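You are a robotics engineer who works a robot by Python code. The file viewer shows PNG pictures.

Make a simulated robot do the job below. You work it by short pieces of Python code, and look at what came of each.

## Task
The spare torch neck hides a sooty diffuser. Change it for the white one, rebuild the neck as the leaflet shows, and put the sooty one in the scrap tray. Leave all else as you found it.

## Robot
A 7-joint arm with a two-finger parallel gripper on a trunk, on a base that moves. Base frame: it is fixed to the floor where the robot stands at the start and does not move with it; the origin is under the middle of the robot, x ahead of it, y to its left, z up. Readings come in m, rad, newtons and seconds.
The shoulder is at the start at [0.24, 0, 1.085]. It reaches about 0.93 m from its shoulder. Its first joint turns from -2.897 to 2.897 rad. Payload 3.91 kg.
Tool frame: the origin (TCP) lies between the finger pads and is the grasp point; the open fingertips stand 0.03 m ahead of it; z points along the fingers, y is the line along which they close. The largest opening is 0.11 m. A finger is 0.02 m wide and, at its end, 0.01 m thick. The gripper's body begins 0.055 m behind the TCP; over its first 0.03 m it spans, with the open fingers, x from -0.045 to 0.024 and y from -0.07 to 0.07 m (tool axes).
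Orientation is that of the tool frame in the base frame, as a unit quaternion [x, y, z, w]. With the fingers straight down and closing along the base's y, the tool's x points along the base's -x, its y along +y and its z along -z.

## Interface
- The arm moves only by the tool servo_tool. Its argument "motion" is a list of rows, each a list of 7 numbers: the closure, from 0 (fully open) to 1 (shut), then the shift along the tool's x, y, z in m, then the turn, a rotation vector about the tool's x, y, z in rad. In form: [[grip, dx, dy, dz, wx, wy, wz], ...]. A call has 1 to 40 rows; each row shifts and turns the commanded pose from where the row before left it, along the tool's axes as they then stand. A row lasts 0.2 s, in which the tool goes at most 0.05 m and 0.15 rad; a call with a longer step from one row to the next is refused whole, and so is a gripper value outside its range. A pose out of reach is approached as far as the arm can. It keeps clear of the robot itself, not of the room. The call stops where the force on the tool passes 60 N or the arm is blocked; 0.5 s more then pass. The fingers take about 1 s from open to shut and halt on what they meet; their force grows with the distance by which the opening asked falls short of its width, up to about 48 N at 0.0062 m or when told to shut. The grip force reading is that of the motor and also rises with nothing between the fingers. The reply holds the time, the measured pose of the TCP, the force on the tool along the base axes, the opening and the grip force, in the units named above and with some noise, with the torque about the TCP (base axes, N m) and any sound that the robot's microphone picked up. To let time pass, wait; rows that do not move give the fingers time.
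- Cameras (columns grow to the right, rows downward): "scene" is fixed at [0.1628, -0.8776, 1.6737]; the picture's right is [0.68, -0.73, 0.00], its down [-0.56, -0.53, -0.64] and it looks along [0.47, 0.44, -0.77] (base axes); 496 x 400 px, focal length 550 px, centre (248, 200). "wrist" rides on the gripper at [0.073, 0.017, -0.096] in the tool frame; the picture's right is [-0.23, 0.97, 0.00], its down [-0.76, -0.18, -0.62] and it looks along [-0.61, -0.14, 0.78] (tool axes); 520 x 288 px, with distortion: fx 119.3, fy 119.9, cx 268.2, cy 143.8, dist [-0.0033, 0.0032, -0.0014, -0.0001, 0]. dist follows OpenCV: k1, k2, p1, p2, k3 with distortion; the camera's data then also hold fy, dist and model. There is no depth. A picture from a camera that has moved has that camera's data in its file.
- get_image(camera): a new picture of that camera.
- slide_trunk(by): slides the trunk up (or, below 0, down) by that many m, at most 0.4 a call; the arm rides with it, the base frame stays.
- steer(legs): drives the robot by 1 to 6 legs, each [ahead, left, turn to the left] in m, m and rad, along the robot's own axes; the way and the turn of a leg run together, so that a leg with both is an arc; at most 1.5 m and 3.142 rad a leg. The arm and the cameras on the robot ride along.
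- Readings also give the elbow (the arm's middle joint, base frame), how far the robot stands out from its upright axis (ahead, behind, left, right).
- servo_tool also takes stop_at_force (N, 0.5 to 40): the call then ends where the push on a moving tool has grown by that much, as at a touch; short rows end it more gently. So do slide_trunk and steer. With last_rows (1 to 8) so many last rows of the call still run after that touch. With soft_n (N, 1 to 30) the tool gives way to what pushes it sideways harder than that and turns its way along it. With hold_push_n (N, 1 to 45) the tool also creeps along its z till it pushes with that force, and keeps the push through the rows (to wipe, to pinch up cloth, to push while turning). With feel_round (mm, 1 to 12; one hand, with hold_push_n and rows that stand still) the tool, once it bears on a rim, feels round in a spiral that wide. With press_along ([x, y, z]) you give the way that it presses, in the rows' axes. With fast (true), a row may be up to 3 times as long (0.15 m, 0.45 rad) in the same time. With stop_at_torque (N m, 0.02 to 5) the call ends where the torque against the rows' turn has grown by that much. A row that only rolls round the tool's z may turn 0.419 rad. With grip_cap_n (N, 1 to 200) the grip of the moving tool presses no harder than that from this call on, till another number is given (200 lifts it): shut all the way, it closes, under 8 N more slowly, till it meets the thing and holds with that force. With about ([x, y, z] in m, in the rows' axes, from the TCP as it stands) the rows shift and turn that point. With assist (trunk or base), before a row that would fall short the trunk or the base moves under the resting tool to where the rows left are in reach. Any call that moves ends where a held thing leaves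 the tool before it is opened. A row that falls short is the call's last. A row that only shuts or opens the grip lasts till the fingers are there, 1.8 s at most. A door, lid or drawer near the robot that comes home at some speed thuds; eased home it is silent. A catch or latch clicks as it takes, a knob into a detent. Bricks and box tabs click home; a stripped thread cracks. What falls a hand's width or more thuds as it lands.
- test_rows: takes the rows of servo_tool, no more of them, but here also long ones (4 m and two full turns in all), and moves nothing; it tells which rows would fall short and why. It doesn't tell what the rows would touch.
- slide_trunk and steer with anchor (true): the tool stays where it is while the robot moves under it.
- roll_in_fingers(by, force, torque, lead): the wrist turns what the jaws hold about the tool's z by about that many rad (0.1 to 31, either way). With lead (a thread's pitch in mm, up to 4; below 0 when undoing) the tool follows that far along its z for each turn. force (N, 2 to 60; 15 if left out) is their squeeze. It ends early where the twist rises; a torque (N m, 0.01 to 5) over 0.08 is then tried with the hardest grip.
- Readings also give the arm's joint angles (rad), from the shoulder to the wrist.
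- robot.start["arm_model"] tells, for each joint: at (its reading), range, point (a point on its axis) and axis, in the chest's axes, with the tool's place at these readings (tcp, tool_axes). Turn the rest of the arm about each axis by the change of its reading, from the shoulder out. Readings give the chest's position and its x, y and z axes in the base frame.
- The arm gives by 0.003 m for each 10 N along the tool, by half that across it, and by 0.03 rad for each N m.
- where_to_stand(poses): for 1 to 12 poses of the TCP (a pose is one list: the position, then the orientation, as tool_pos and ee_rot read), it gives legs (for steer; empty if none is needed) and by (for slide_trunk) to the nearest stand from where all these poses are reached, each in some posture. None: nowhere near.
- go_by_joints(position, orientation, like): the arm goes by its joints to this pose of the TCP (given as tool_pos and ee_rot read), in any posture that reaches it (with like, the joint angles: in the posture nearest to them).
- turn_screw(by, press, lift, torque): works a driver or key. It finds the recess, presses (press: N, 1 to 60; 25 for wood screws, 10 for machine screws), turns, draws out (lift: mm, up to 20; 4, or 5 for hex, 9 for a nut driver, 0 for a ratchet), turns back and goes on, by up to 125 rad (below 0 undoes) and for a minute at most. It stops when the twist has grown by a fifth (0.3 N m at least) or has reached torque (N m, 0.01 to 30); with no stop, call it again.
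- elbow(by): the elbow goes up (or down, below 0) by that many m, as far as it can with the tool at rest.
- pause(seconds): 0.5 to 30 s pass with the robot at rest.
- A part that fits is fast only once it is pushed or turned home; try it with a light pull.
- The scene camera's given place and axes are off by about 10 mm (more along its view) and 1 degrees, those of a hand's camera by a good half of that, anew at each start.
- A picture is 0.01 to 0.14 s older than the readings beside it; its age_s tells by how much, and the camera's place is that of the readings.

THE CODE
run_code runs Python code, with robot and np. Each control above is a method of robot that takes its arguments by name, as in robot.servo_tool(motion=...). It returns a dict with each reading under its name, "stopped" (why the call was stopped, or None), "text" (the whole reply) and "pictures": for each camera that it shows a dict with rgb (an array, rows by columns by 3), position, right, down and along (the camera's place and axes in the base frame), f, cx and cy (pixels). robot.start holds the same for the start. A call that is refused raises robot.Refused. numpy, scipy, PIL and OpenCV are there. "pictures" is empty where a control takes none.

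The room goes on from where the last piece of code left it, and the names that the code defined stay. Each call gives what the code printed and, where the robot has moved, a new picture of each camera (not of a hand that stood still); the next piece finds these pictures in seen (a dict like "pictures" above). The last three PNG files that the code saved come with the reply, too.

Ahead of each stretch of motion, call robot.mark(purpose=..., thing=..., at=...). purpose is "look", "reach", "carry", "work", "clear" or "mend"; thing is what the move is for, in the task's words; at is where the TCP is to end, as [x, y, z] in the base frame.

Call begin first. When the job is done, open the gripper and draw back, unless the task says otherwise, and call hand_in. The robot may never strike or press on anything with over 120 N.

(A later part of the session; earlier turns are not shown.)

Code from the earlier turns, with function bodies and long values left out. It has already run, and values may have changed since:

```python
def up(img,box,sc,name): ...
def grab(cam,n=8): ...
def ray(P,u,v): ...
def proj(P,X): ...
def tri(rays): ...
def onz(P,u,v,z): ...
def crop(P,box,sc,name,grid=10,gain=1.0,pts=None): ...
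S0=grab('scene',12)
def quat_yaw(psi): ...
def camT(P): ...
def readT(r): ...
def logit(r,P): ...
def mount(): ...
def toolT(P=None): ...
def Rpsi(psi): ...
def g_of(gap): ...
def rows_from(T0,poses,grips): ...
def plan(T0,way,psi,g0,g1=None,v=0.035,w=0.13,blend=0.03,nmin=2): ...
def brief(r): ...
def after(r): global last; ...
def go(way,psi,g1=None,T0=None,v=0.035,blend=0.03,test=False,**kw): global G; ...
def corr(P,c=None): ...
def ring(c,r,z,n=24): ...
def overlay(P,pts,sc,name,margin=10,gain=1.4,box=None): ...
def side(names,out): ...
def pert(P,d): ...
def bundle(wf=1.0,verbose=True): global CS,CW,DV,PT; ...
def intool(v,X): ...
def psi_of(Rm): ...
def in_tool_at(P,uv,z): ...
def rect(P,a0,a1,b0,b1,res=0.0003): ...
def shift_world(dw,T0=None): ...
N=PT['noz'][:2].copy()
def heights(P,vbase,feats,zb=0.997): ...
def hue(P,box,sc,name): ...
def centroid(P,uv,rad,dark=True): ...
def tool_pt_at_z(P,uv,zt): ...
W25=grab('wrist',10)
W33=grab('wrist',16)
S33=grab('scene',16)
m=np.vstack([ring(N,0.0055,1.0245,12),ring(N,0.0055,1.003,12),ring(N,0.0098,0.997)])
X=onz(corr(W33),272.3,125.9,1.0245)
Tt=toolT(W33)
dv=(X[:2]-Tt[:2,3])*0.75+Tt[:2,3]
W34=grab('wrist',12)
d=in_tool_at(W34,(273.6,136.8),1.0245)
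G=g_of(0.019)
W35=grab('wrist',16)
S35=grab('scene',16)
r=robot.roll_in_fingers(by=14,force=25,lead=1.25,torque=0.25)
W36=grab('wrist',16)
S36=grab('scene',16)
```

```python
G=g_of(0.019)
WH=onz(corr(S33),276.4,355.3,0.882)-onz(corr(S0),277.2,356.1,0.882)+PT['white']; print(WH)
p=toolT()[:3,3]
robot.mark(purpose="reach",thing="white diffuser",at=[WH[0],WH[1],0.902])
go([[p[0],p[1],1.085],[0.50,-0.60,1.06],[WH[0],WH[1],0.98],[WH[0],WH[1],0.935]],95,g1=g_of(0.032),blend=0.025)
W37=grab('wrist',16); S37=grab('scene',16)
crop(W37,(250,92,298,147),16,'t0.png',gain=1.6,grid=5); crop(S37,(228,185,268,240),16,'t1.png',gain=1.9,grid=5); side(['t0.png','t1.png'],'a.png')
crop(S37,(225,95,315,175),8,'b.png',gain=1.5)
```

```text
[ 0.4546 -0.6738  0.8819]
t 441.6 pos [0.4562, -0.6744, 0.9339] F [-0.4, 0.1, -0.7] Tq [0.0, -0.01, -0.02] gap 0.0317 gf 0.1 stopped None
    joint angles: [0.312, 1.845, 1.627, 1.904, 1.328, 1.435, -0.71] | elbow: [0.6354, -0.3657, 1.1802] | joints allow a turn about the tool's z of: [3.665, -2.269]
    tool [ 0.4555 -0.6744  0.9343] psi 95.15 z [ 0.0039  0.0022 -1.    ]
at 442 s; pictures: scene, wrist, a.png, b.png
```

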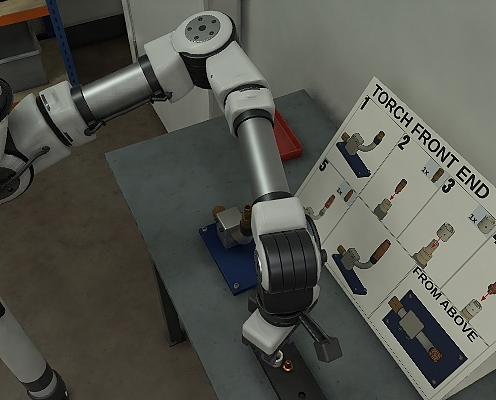

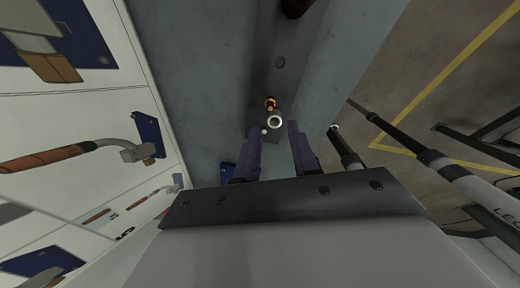

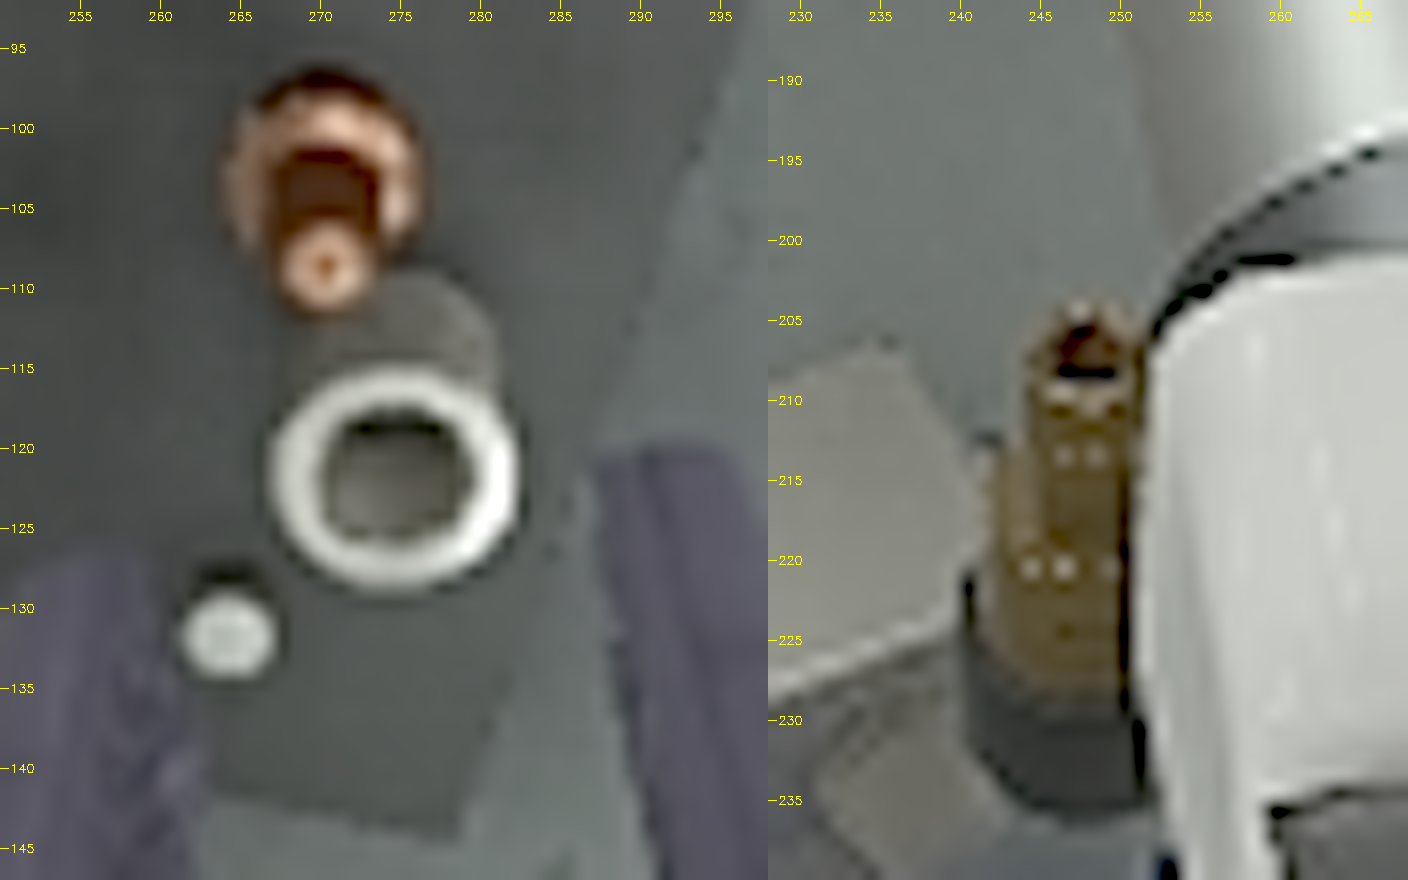

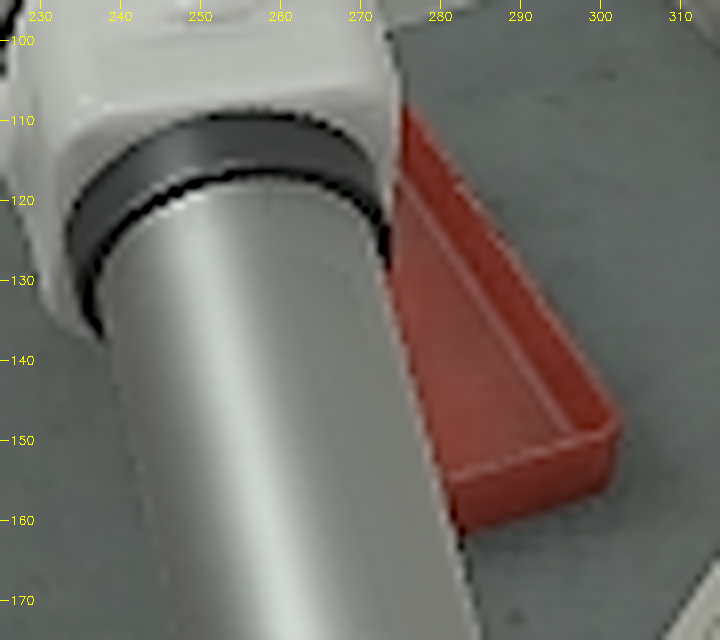

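```python
X=onz(corr(W37),274.7,121.9,0.8825); print(X,in_tool_at(W37,(274.7,121.9),0.8825))
Tt=toolT(W37); dv=(X[:2]-Tt[:2,3])*0.7+Tt[:2,3]
go([[dv[0],dv[1],0.92],[dv[0],dv[1],0.9025]],95,g1=g_of(0.028),v=0.01,blend=0.006)
W38=grab('wrist',12)
crop(W38,(250,100,298,155),16,'a.png',gain=1.6,grid=5)
```

```text
[ 0.4541 -0.6739  0.8825] [-0.0005  0.0016  0.0518]
t 444.0 pos [0.4539, -0.6723, 0.902] F [-0.2, 0.6, 0.4] Tq [0.01, -0.03, 0.02] gap 0.0286 gf 0.0 stopped None
    joint angles: [0.316, 1.805, 1.677, 1.92, 1.382, 1.386, -0.724] | elbow: [0.6387, -0.3644, 1.1649] | joints allow a turn about the tool's z of: [3.665, -2.269]
    tool [ 0.4552 -0.6734  0.9024] psi 95.10 z [-0.0059 -0.005  -1.    ]
at 444 s; pictures: scene, wrist, a.png
```

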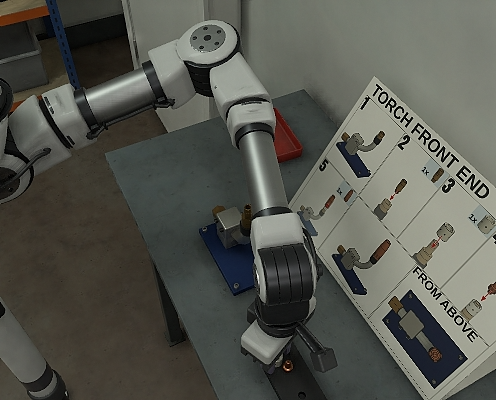

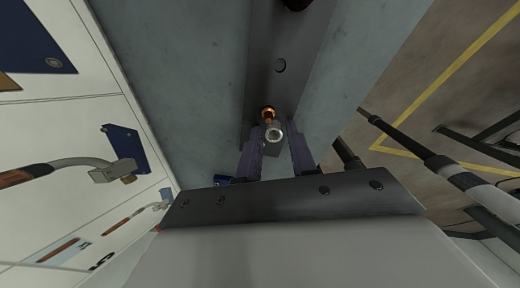

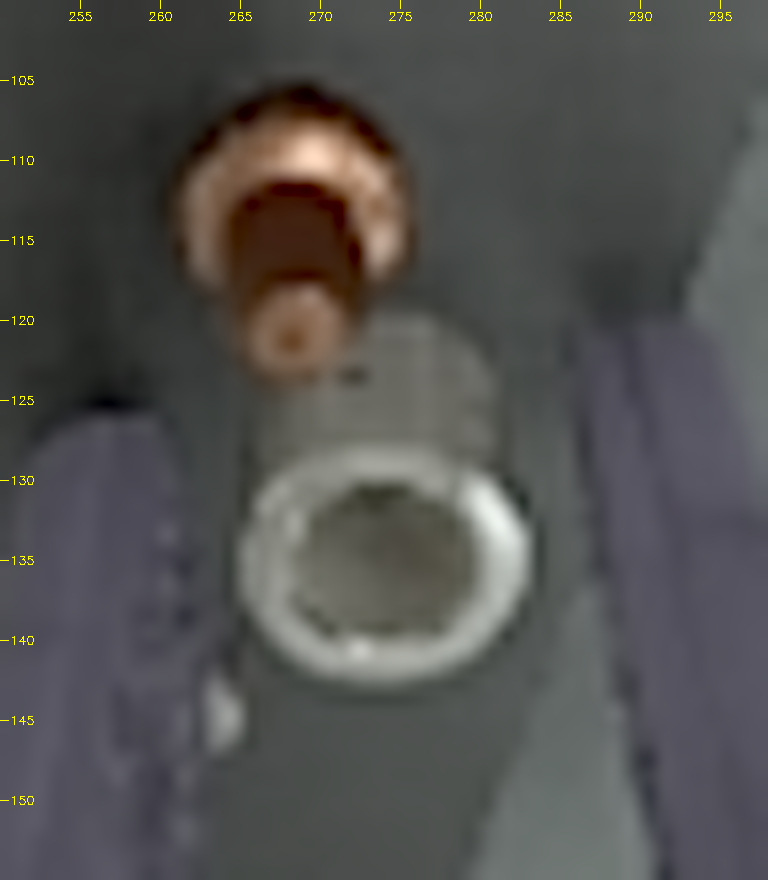

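```python
print(in_tool_at(W38,(274.0,135.3),0.8825))
r=robot.servo_tool(motion=[[1,0,0,0,0,0,0]]*3,grip_cap_n=20); G=1.0; after(r)
W39=grab('wrist',10)
p=toolT()[:3,3]
if 0.016<r['finger_gap']<0.021:
    robot.mark(purpose="carry",thing="white diffuser: onto the brass holder",at=[N[0],N[1],1.0365])
    go([[p[0],p[1],0.965],[0.505,-0.60,1.09],[N[0]-0.003,N[1]-0.005,1.09],[N[0],N[1],1.075]],70,blend=0.035)
W40=grab('wrist',16); S40=grab('scene',16)
m=np.vstack([ring(N,0.0055,1.0185,12),ring(N,0.0098,0.997)])
crop(W39,(250,100,298,155),14,'t0.png',gain=1.6,grid=5); overlay(W40,m,14,'t1.png',box=(250,95,298,150),gain=1.6); side(['t0.png','t1.png'],'a.png')
crop(S40,(228,178,268,233),16,'b.png',gain=1.7,grid=5)
```

```text
[0.0001 0.     0.0199]
t 445.4 pos [0.4539, -0.6723, 0.902] F [-0.5, -0.1, -0.2] Tq [-0.01, 0.04, -0.04] gap 0.0191 gf 18.7 stopped None
    mean force: [-0.05, -0.09, -0.11] | joint angles: [0.316, 1.805, 1.677, 1.92, 1.382, 1.386, -0.724] | elbow: [0.6387, -0.3644, 1.1649] | joints allow a turn about the tool's z of: [3.665, -2.269]
    tool [ 0.4553 -0.6734  0.9024] psi 95.11 z [-0.006 -0.005 -1.   ]
t 448.1 pos [0.5494, -0.5216, 1.076] F [0.0, -0.7, -0.6] Tq [-0.01, 0.0, -0.01] gap 0.0191 gf 18.1 stopped None
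    joint angles: [-0.213, 1.885, 1.192, 2.075, 1.114, 1.738, -0.033] | elbow: [0.653, -0.1871, 1.2085] | joints allow a turn about the tool's z of: [3.142, -2.967]
    tool [ 0.5492 -0.5202  1.0772] psi 69.77 z [ 0.0071  0.0058 -1.    ]
at 448 s; pictures: scene, wrist, a.png, b.png
```

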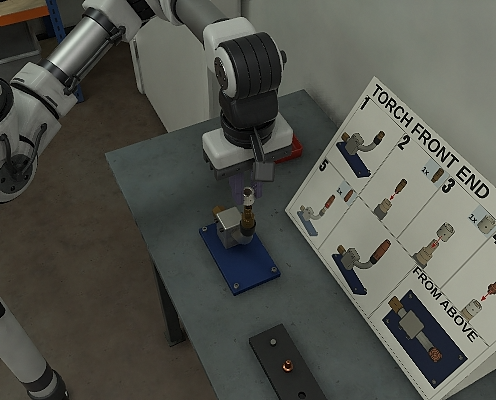

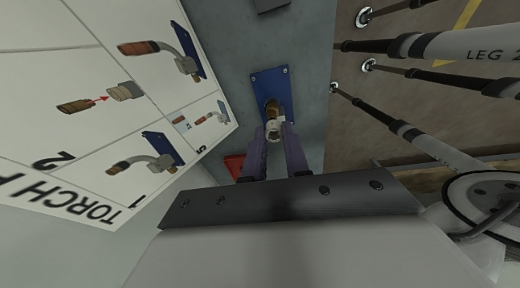

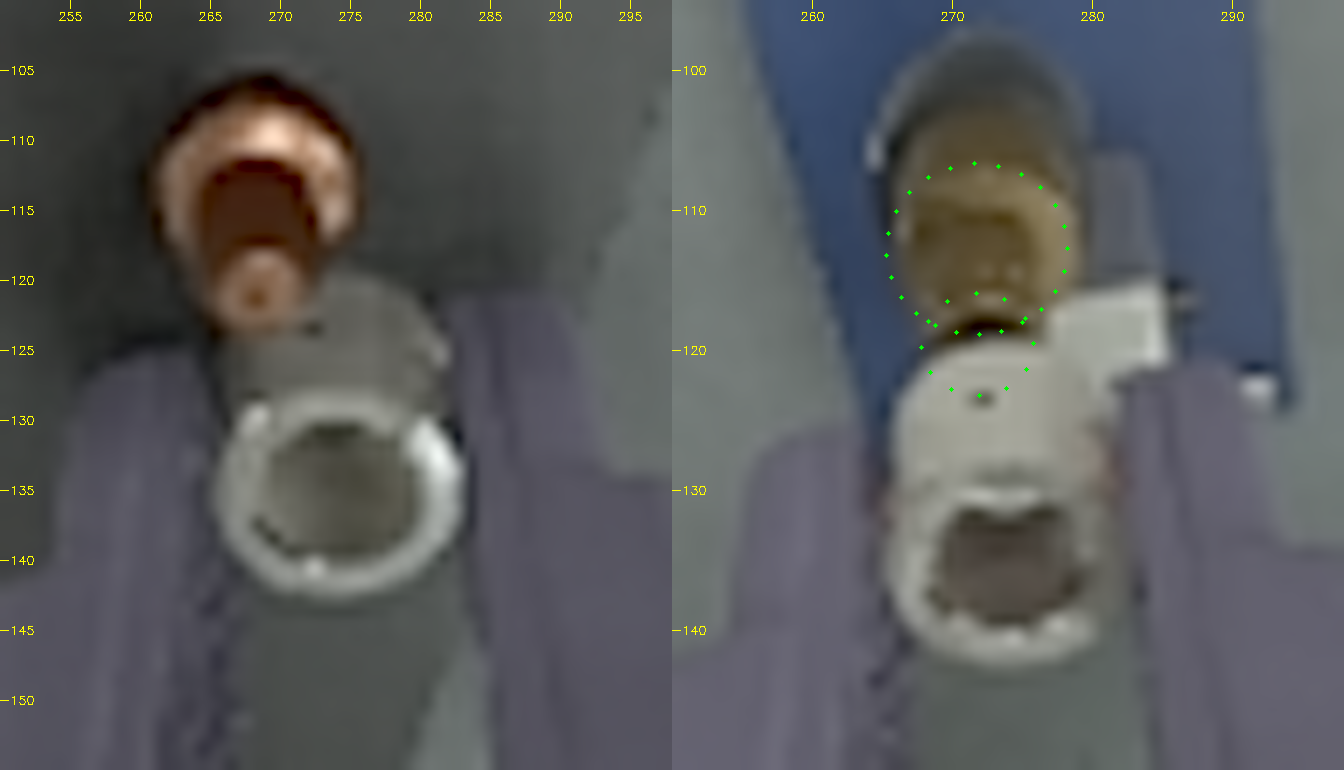

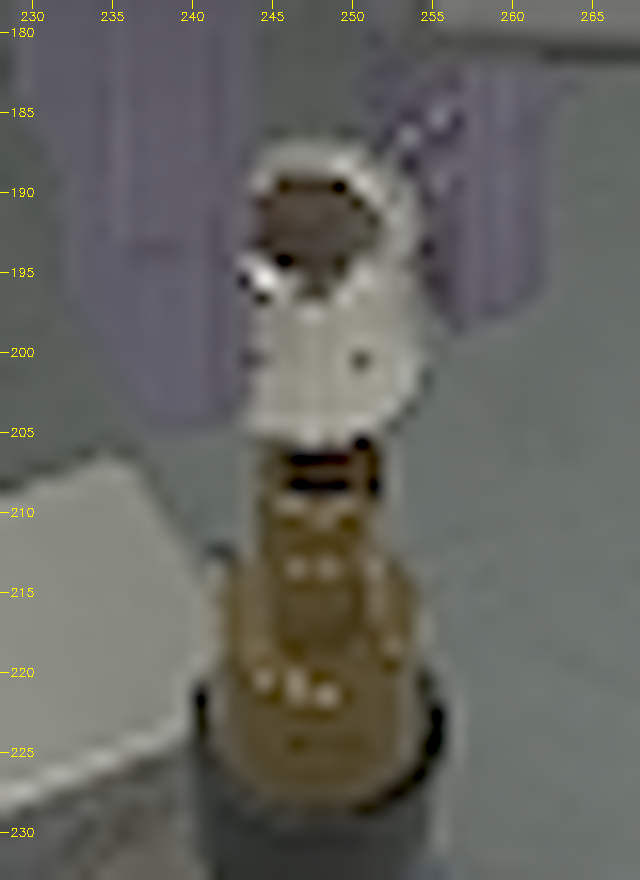

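```python
X=onz(corr(W40),272.5,119.7,1.0185); print(X,in_tool_at(W40,(272.5,119.7),1.0185))
Tt=toolT(W40); dv=(X[:2]-Tt[:2,3])*0.7+Tt[:2,3]
go([[dv[0],dv[1],1.0625]],70,v=0.006)
W41=grab('wrist',16); S41=grab('scene',16)
overlay(W41,m,16,'t0.png',box=(250,95,298,150),gain=1.6);crop(S41,(228,180,268,235),16,'t1.png',gain=1.7,grid=5); side(['t0.png','t1.png'],'a.png')
```

```text
[ 0.5509 -0.5201  1.0185] [-0.0002 -0.0013  0.0587]
t 449.5 pos [0.5513, -0.5232, 1.0625] F [-0.7, 0.9, -0.9] Tq [-0.03, 0.05, -0.01] gap 0.0191 gf 18.8 stopped None
    joint angles: [-0.211, 1.85, 1.216, 2.093, 1.148, 1.723, -0.038] | elbow: [0.6569, -0.184, 1.1982] | joints allow a turn about the tool's z of: [3.142, -3.142]
    tool [ 0.5509 -0.5229  1.0614] psi 69.68 z [-0.0002 -0.001  -1.    ]
at 450 s; pictures: scene, wrist, a.png
```

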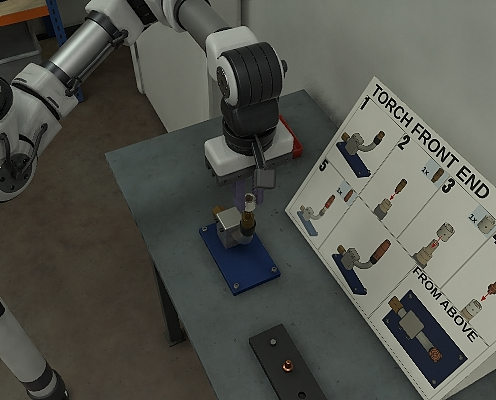

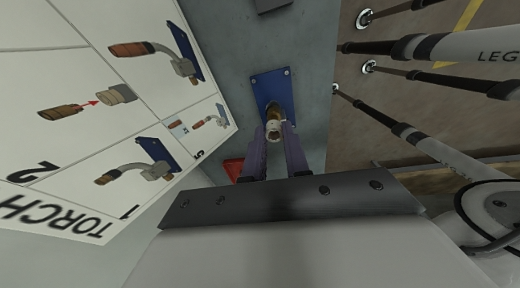

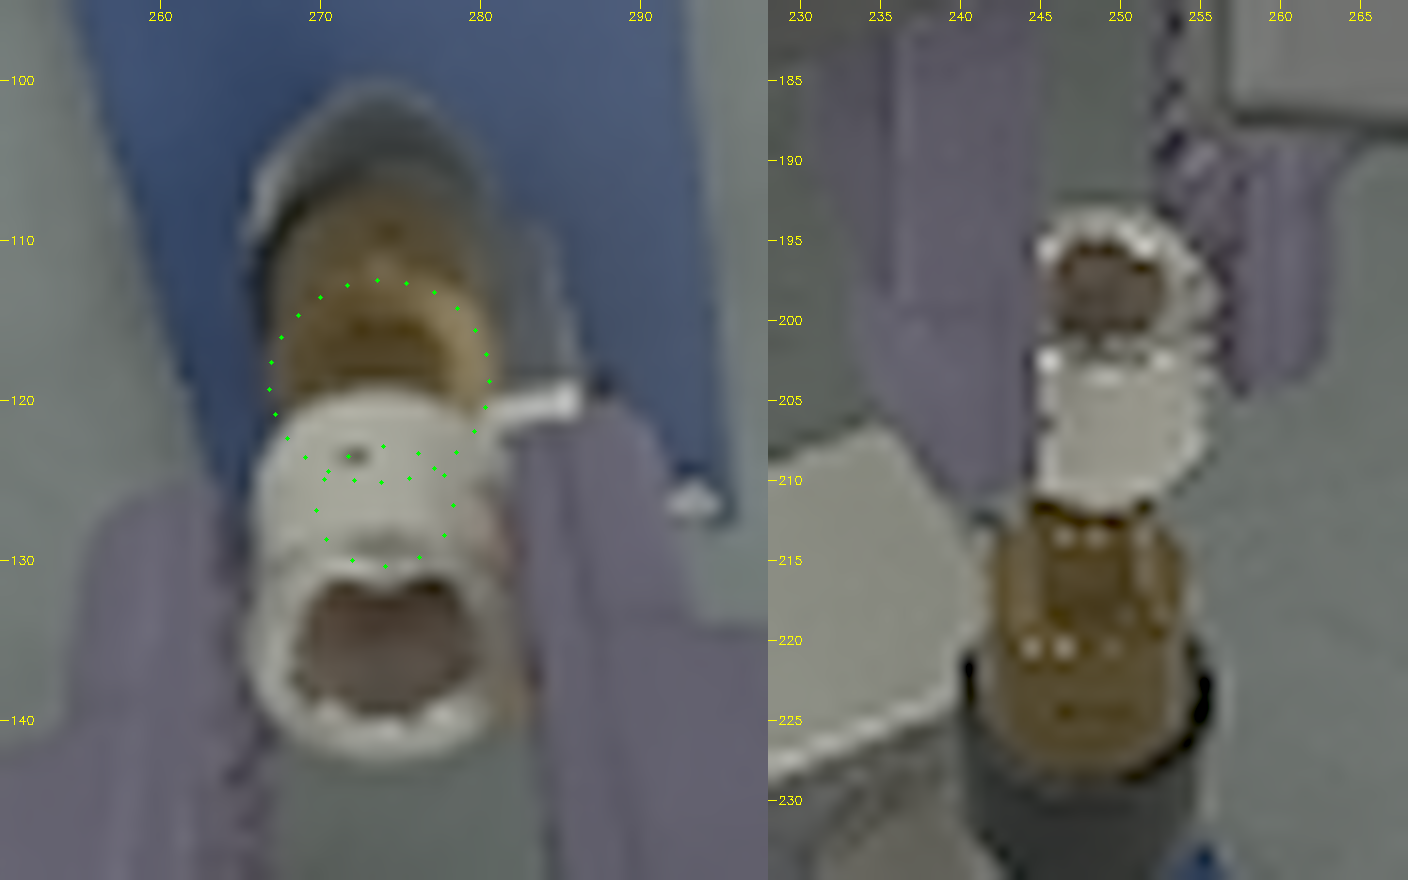

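```python
r=robot.servo_tool(motion=[[1]+shift_world([0.0007,0.0022,-0.001])+[0,0,0]]); after(r)
W42=grab('wrist',16); S42=grab('scene',16)
overlay(W42,m,16,'t0.png',box=(250,95,298,150),gain=1.6);crop(S42,(228,180,268,235),16,'t1.png',gain=1.7,grid=5); side(['t0.png','t1.png'],'a.png')
```

```text
t 450.1 pos [0.5525, -0.5212, 1.0614] F [-0.7, 0.4, -0.4] Tq [-0.02, 0.02, 0.03] gap 0.0191 gf 18.3 stopped None
    joint angles: [-0.22, 1.847, 1.215, 2.1, 1.15, 1.723, -0.037] | elbow: [0.6582, -0.1818, 1.1974] | joints allow a turn about the tool's z of: [3.142, -3.142]
    tool [ 0.5525 -0.5205  1.0603] psi 69.77 z [ 0.0004 -0.0001 -1.    ]
at 450 s; pictures: scene, wrist, a.png
```

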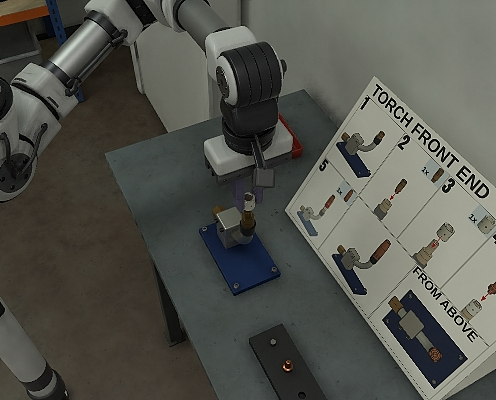

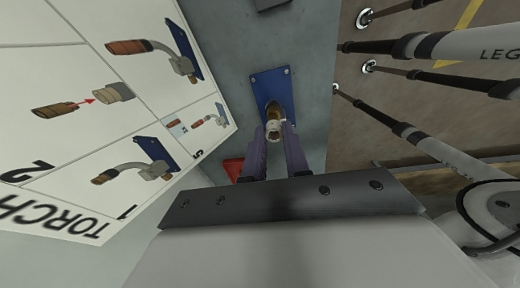

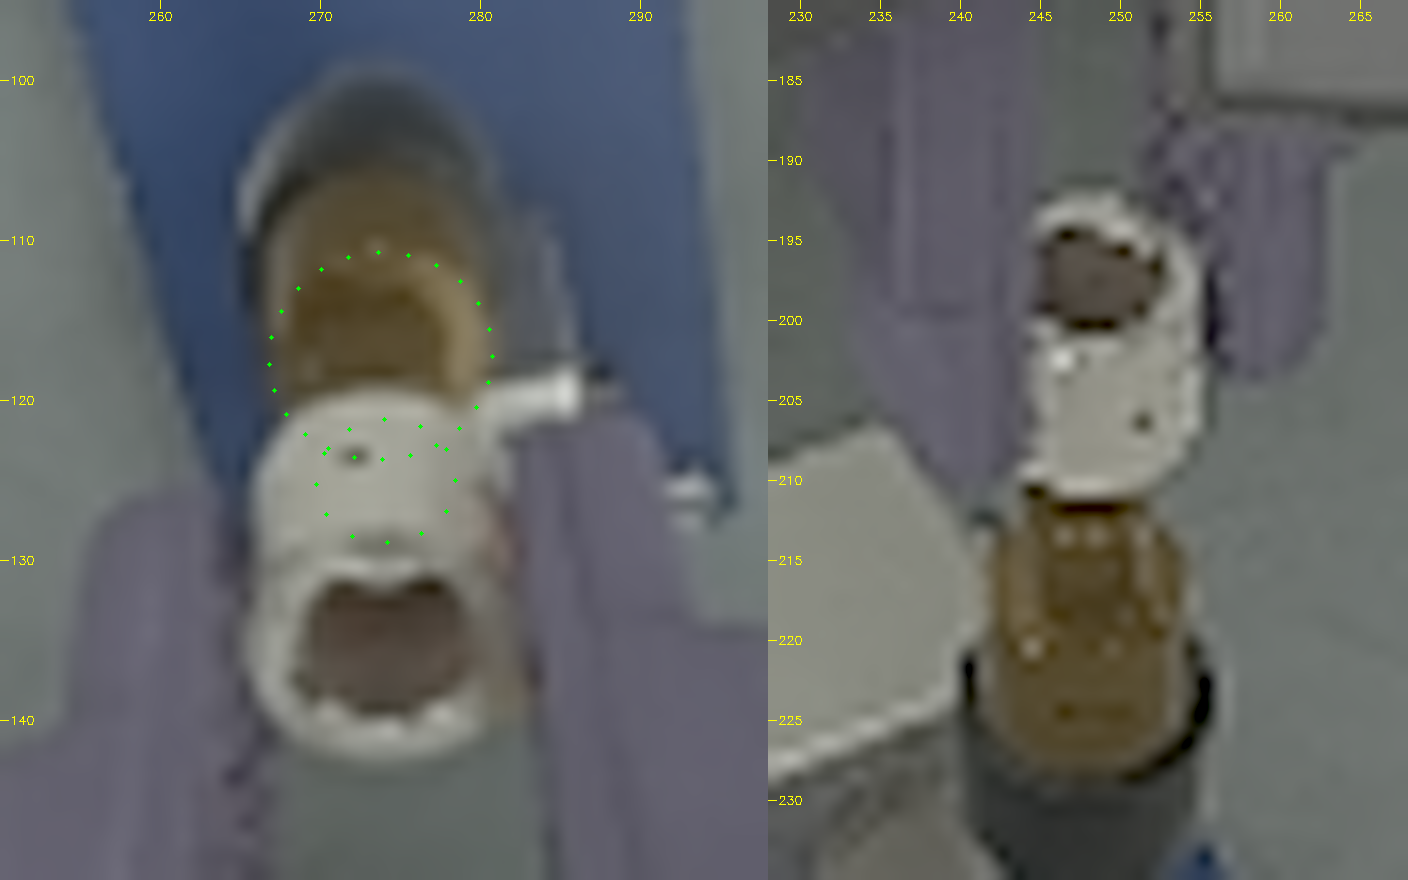

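```python
robot.mark(purpose="carry",thing="white diffuser: down over the holder",at=[N[0],N[1],1.0365])
rows=[[1]+shift_world([-0.0006,0.0002,-0.001])+[0,0,0]]+[[1,0,0,0.002,0,0,0]]*4+[[1,0,0,0.004,0,0,0]]*5
r=robot.servo_tool(motion=rows,stop_at_force=3.5); after(r)
W43=grab('wrist',16); S43=grab('scene',16)
overlay(W43,m,16,'t0.png',box=(250,95,298,150),gain=1.6);crop(S43,(228,180,268,235),16,'t1.png',gain=1.7,grid=5); side(['t0.png','t1.png'],'a.png')
```

```text
t 451.5 pos [0.5518, -0.5202, 1.0585] F [0.8, -0.1, -0.4] Tq [-0.03, -0.02, 0.01] gap 0.0191 gf 18.8 stopped stopped in row 4: the force on the tool changed by as much as was asked; the commanded pose now lies on the row's line, as far along as the tool got
    joint angles: [-0.22, 1.843, 1.22, 2.105, 1.154, 1.719, -0.038] | elbow: [0.6566, -0.1788, 1.1962] | joints allow a turn about the tool's z of: [3.142, -3.142] | stopped in row 4: the force on the tool changed by as much as was asked; the commanded pose now lies on the row's line, as far along as the tool got
    tool [ 0.5518 -0.5217  1.0572] psi 69.76 z [-0.0002 -0.0008 -1.    ]
at 451 s; pictures: scene, wrist, a.png
```

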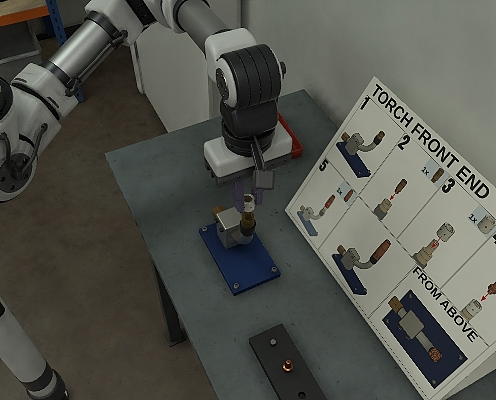

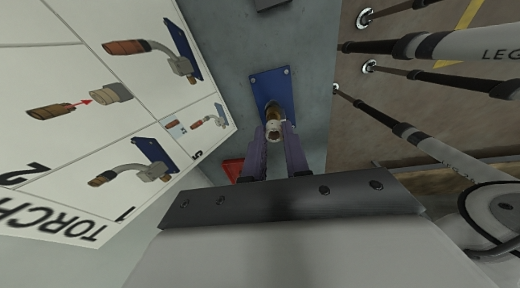

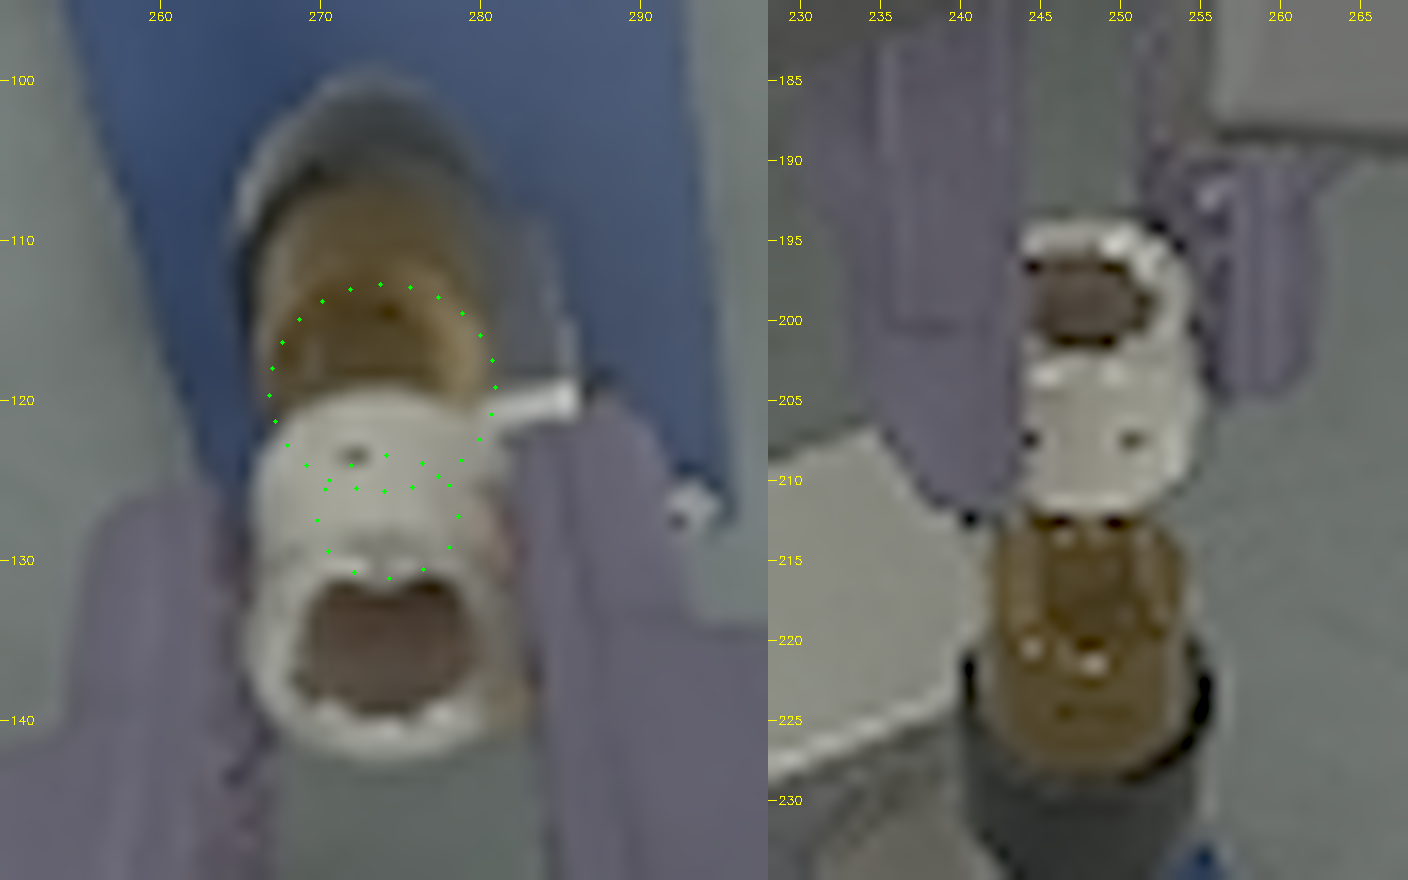

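```python
r=robot.servo_tool(motion=[[1,0,0,0,0,0,0]]*4,hold_push_n=4,feel_round=2.5,grip_cap_n=30); after(r)
W44=grab('wrist',16); S44=grab('scene',16)
overlay(W44,m,16,'t0.png',box=(250,95,298,150),gain=1.6);crop(S44,(228,180,268,235),16,'t1.png',gain=1.7,grid=5); side(['t0.png','t1.png'],'a.png')
```

```text
t 459.3 pos [0.5521, -0.5208, 1.0374] F [-2.7, 1.0, 0.8] Tq [0.06, -0.02, -0.01] gap 0.019 gf 28.2 stopped stopped in row 4: it sank and bears again, or is held from two sides; the commanded pose is now the measured one
    mean force: [0.17, -0.21, 2.04] | joint angles: [-0.223, 1.819, 1.264, 2.126, 1.189, 1.688, -0.04] | elbow: [0.6606, -0.1811, 1.1837] | joints allow a turn about the tool's z of: [3.142, -3.142] | the tool went since the first touch: [0.0008, -0.0006, 0.0] | stopped in row 4: it sank and bears again, or is held from two sides; the commanded pose is now the measured one
    tool [ 0.5528 -0.5195  1.0362] psi 69.74 z [-0.0081  0.0017 -1.    ]
at 459 s; pictures: scene, wrist, a.png
```

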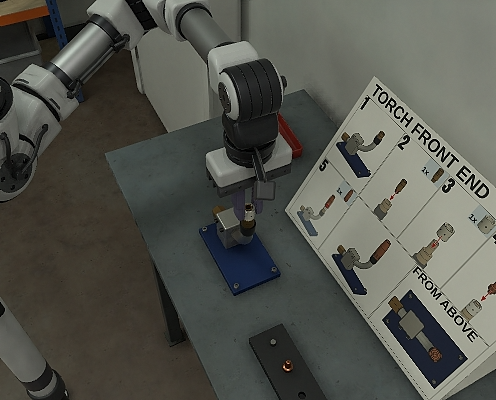

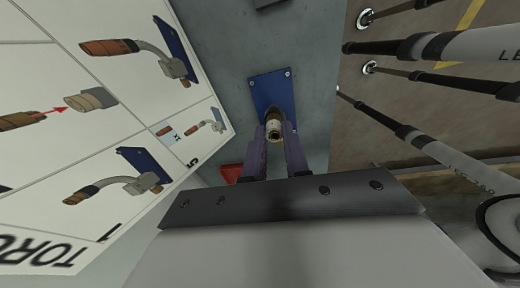

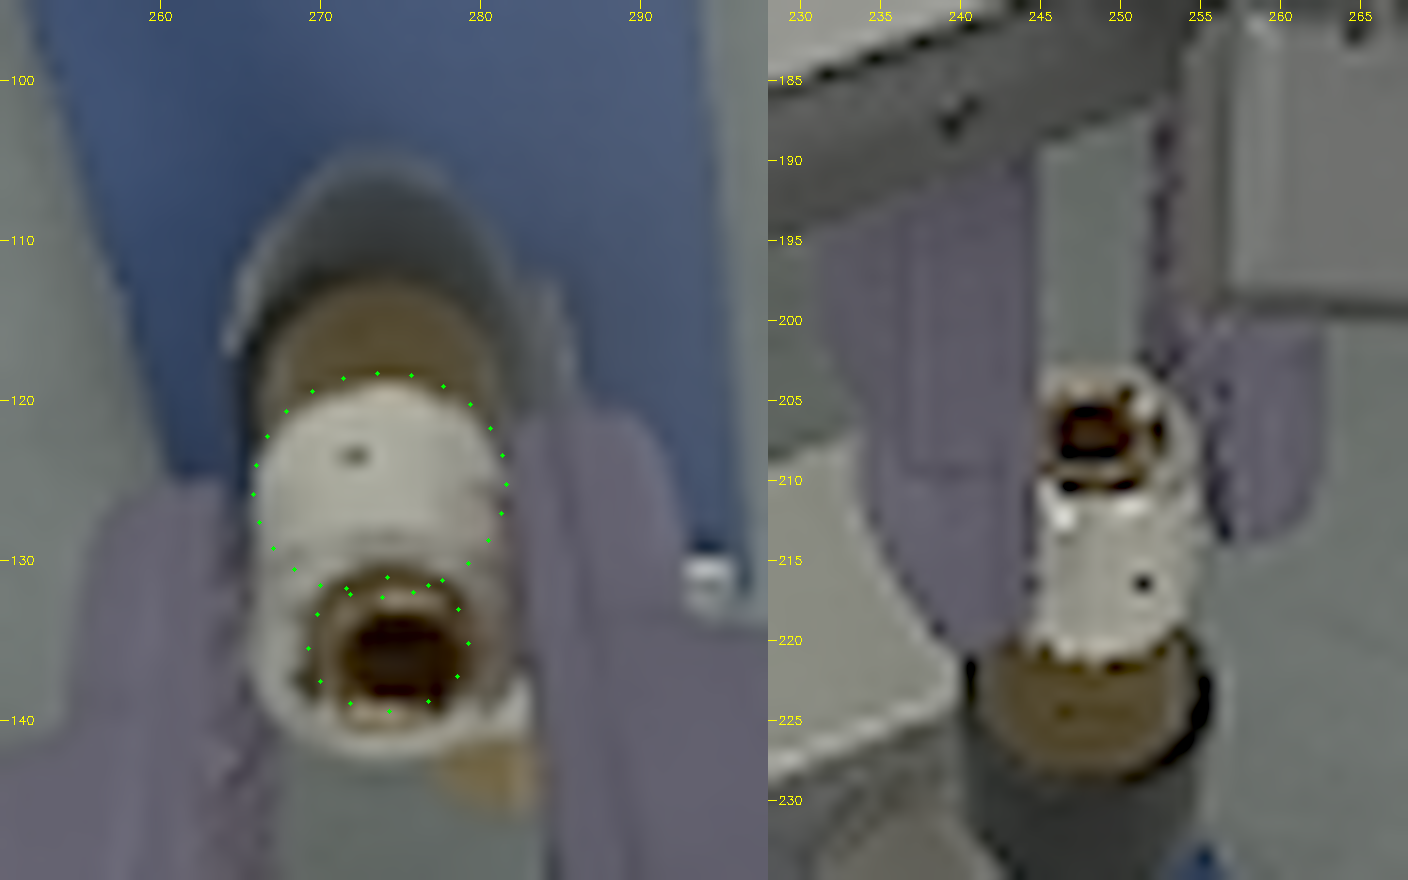

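```python
robot.mark(purpose="clear",thing="white diffuser",at=[N[0],N[1],1.08])
G=g_of(0.029); r=robot.servo_tool(motion=[[G,0,0,0,0,0,0]]); after(r)
TP_=onz(corr(W38),268.2,121.2,0.8885); print(TP_, onz(corr(W37),270.3,108.7,0.8885), tri([ray(corr(S33),288.3,361.8),ray(corr(W38),268.2,121.2),ray(corr(W37),270.3,108.7)]))
p=toolT()[:3,3]
robot.mark(purpose="reach",thing="contact tip",at=[TP_[0],TP_[1],0.8995])
go([[p[0],p[1],1.085],[0.50,-0.61,1.06],[TP_[0],TP_[1],0.98],[TP_[0],TP_[1],0.935]],90,g1=g_of(0.025),blend=0.025)
W45=grab('wrist',16); S45=grab('scene',16)
crop(W45,(250,92,298,147),16,'t0.png',gain=1.6,grid=5); crop(S45,(228,185,268,240),16,'t1.png',gain=1.9,grid=5); side(['t0.png','t1.png'],'a.png')
```

```text
t 460.0 pos [0.5539, -0.5216, 1.037] F [-0.3, -0.3, -0.2] Tq [-0.01, -0.02, -0.01] gap 0.0288 gf 0.0 stopped None
    mean force: [-1.11, 0.67, 0.58] | joint angles: [-0.223, 1.817, 1.265, 2.124, 1.192, 1.688, -0.037] | elbow: [0.6586, -0.179, 1.1859] | joints allow a turn about the tool's z of: [3.142, -3.142]
    tool [ 0.5531 -0.5212  1.0354] psi 69.85 z [-0.0094 -0.0001 -1.    ]
[ 0.4588 -0.6947  0.8885] [ 0.4575 -0.695   0.8885] (array([ 0.4581, -0.6942,  0.8865]), [0.0005055371681492838, 0.0009589516359384901, 0.0005337784553924516])
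t 462.9 pos [0.4584, -0.6945, 0.9355] F [0.3, 0.4, -0.8] Tq [-0.02, 0.01, -0.02] gap 0.0249 gf 0.1 stopped None
    joint angles: [0.358, 1.838, 1.641, 1.827, 1.33, 1.438, -0.586] | elbow: [0.6297, -0.3775, 1.1805] | joints allow a turn about the tool's z of: [3.491, -2.443]
    tool [ 0.4602 -0.6956  0.9338] psi 89.89 z [-0.      0.0003 -1.    ]
at 463 s; pictures: scene, wrist, a.png
```

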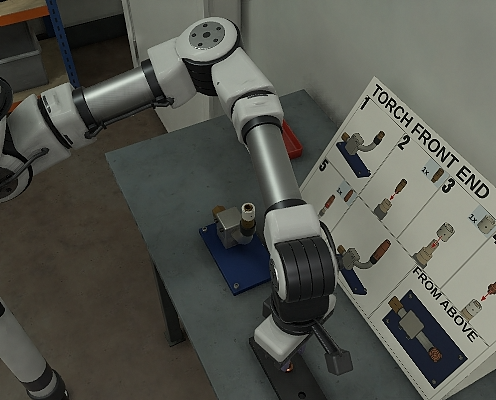

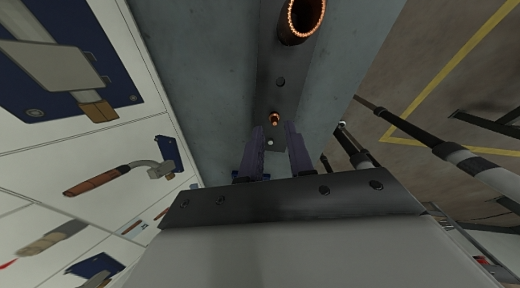

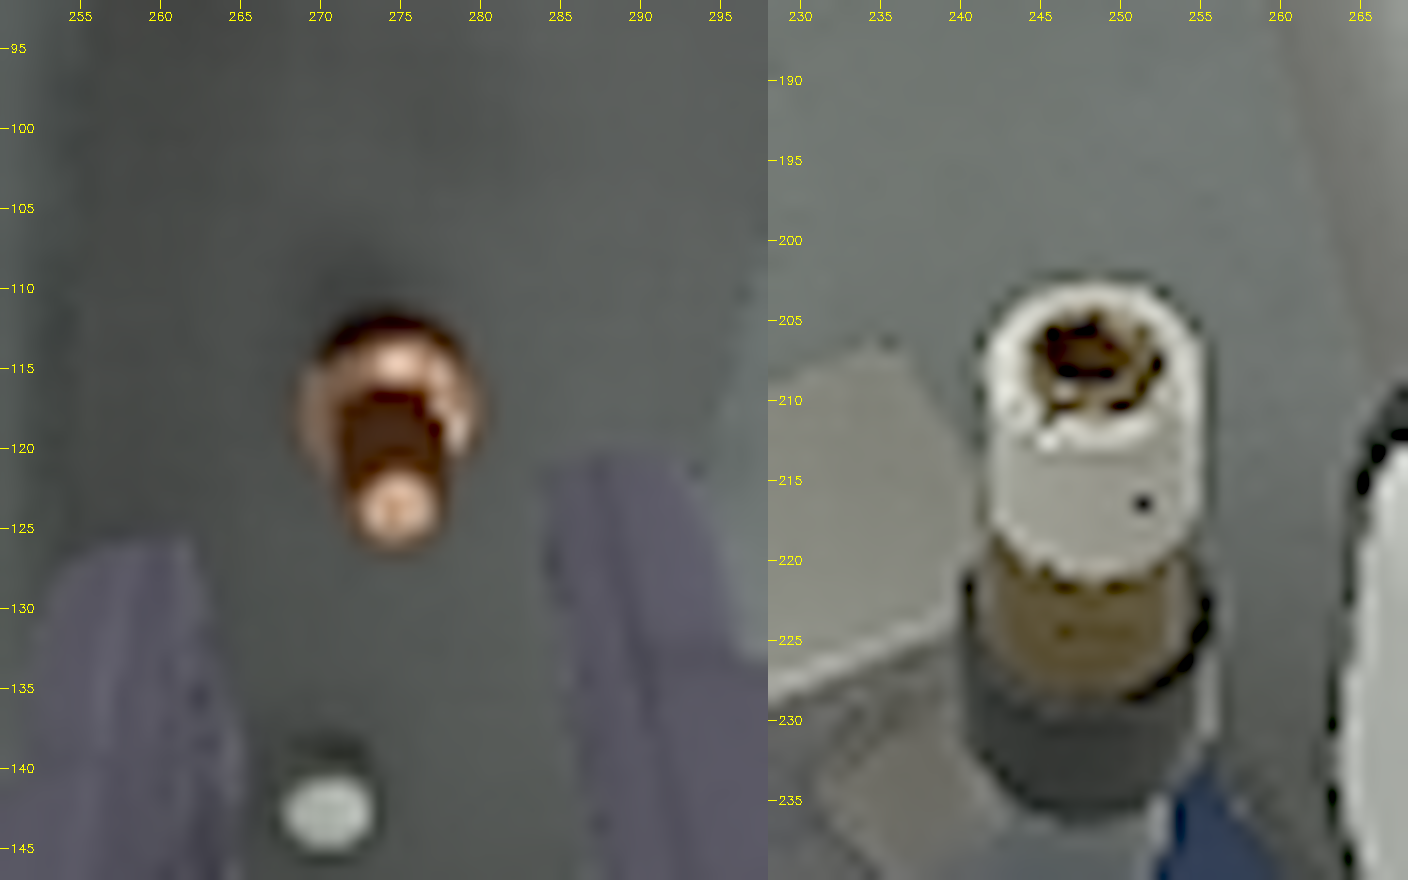

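```python
d=in_tool_at(W45,(274.7,123.9),0.8875); print(d)
Tt=toolT(W45); X=onz(corr(W45),274.7,123.9,0.8875); dv=(X[:2]-Tt[:2,3])*0.7+Tt[:2,3]
go([[dv[0],dv[1],0.92],[dv[0],dv[1],0.8992]],90,g1=g_of(0.022),v=0.01,blend=0.006)
W46=grab('wrist',12)
crop(W46,(250,100,298,155),16,'t0.png',gain=1.8,grid=5);crop(W25,(250,100,298,155),16,'t1.png',gain=1.8,grid=5); side(['t0.png','t1.png'],'a.png')
```

```text
[-0.0004  0.0014  0.0463]
t 464.5 pos [0.4572, -0.6955, 0.9009] F [0.0, 0.4, 0.8] Tq [-0.01, -0.02, -0.02] gap 0.022 gf 0.1 stopped None
    joint angles: [0.367, 1.798, 1.696, 1.841, 1.382, 1.395, -0.602] | elbow: [0.629, -0.3843, 1.1629] | joints allow a turn about the tool's z of: [3.491, -2.443]
    tool [ 0.4575 -0.6928  0.9015] psi 89.88 z [ 0.0013  0.0024 -1.    ]
at 465 s; pictures: scene, wrist, a.png
```

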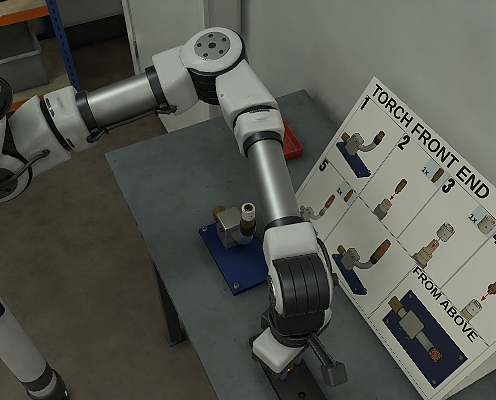

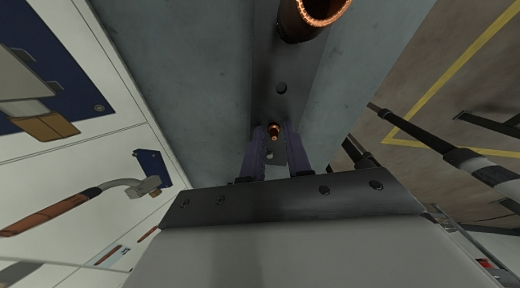

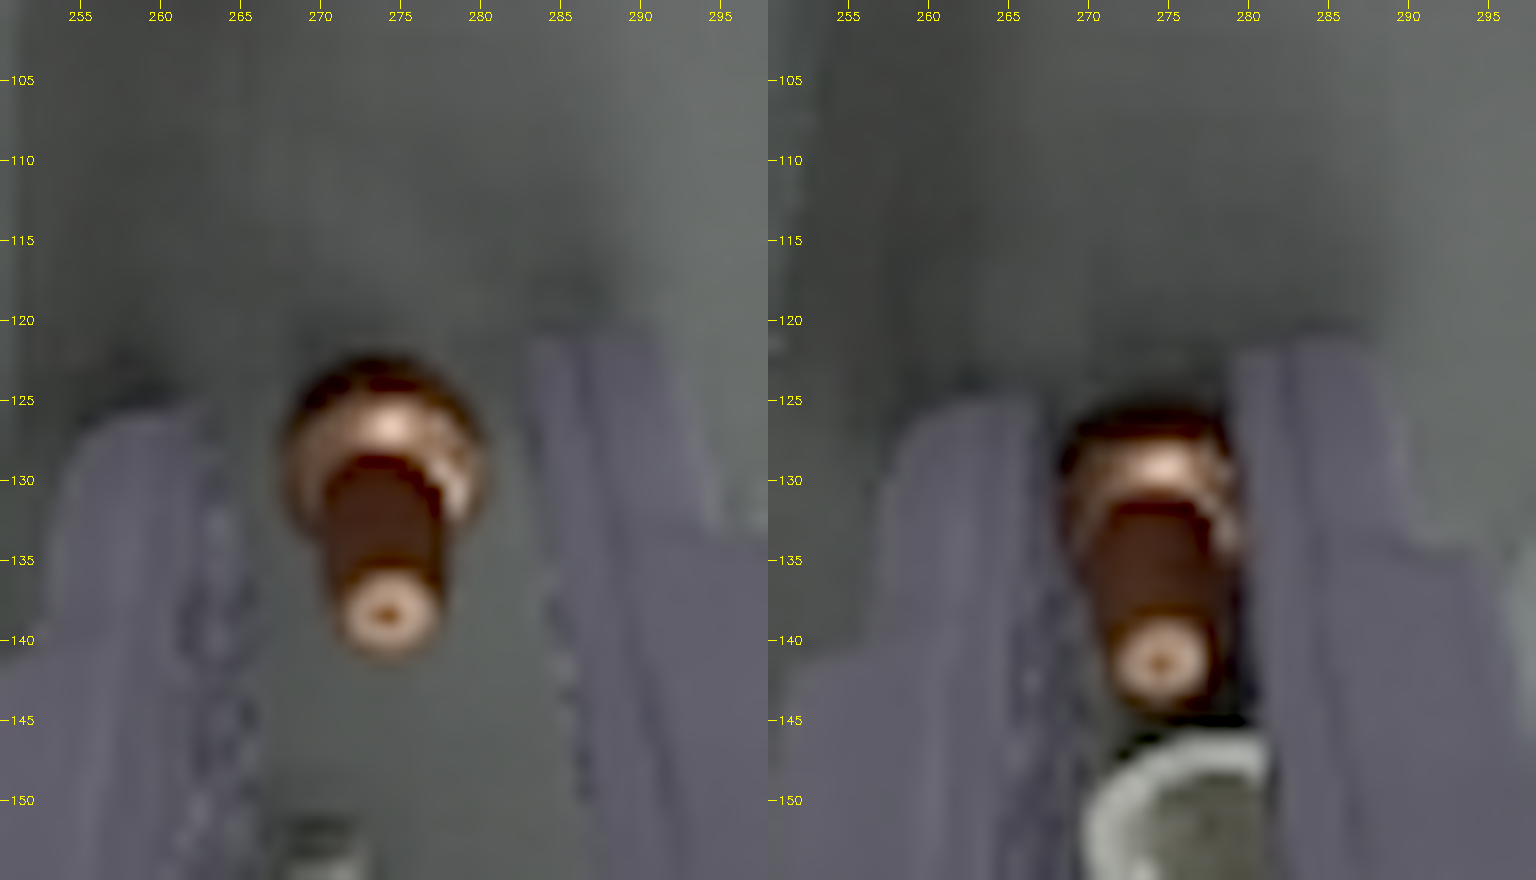

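```python
g=g_of(0.022)
r=robot.servo_tool(motion=[[g,0.0008,0,0.0025,0,0,0],[g,0,0,0,0,0,0],[1,0,0,0,0,0,0],[1,0,0,0,0,0,0],[1,0,0,0,0,0,0]],grip_cap_n=40); G=1.0; after(r)
W47=grab('wrist',12)
crop(W47,(250,100,298,155),16,'t0.png',gain=1.8,grid=5);crop(W25,(250,100,298,155),16,'t1.png',gain=1.8,grid=5); side(['t0.png','t1.png'],'a.png')
```

```text
t 466.3 pos [0.4579, -0.6946, 0.8991] F [0.0, 0.4, -0.7] Tq [-0.01, -0.05, 0.0] gap 0.0128 gf 39.6 stopped None
    mean force: [-0.19, 0.26, 0.09] | joint angles: [0.368, 1.794, 1.7, 1.838, 1.384, 1.391, -0.599] | elbow: [0.6297, -0.3823, 1.1644] | joints allow a turn about the tool's z of: [3.491, -2.443]
    tool [ 0.4584 -0.6952  0.8997] psi 89.90 z [-0.0008  0.0025 -1.    ]
at 466 s; pictures: scene, wrist, a.png
```

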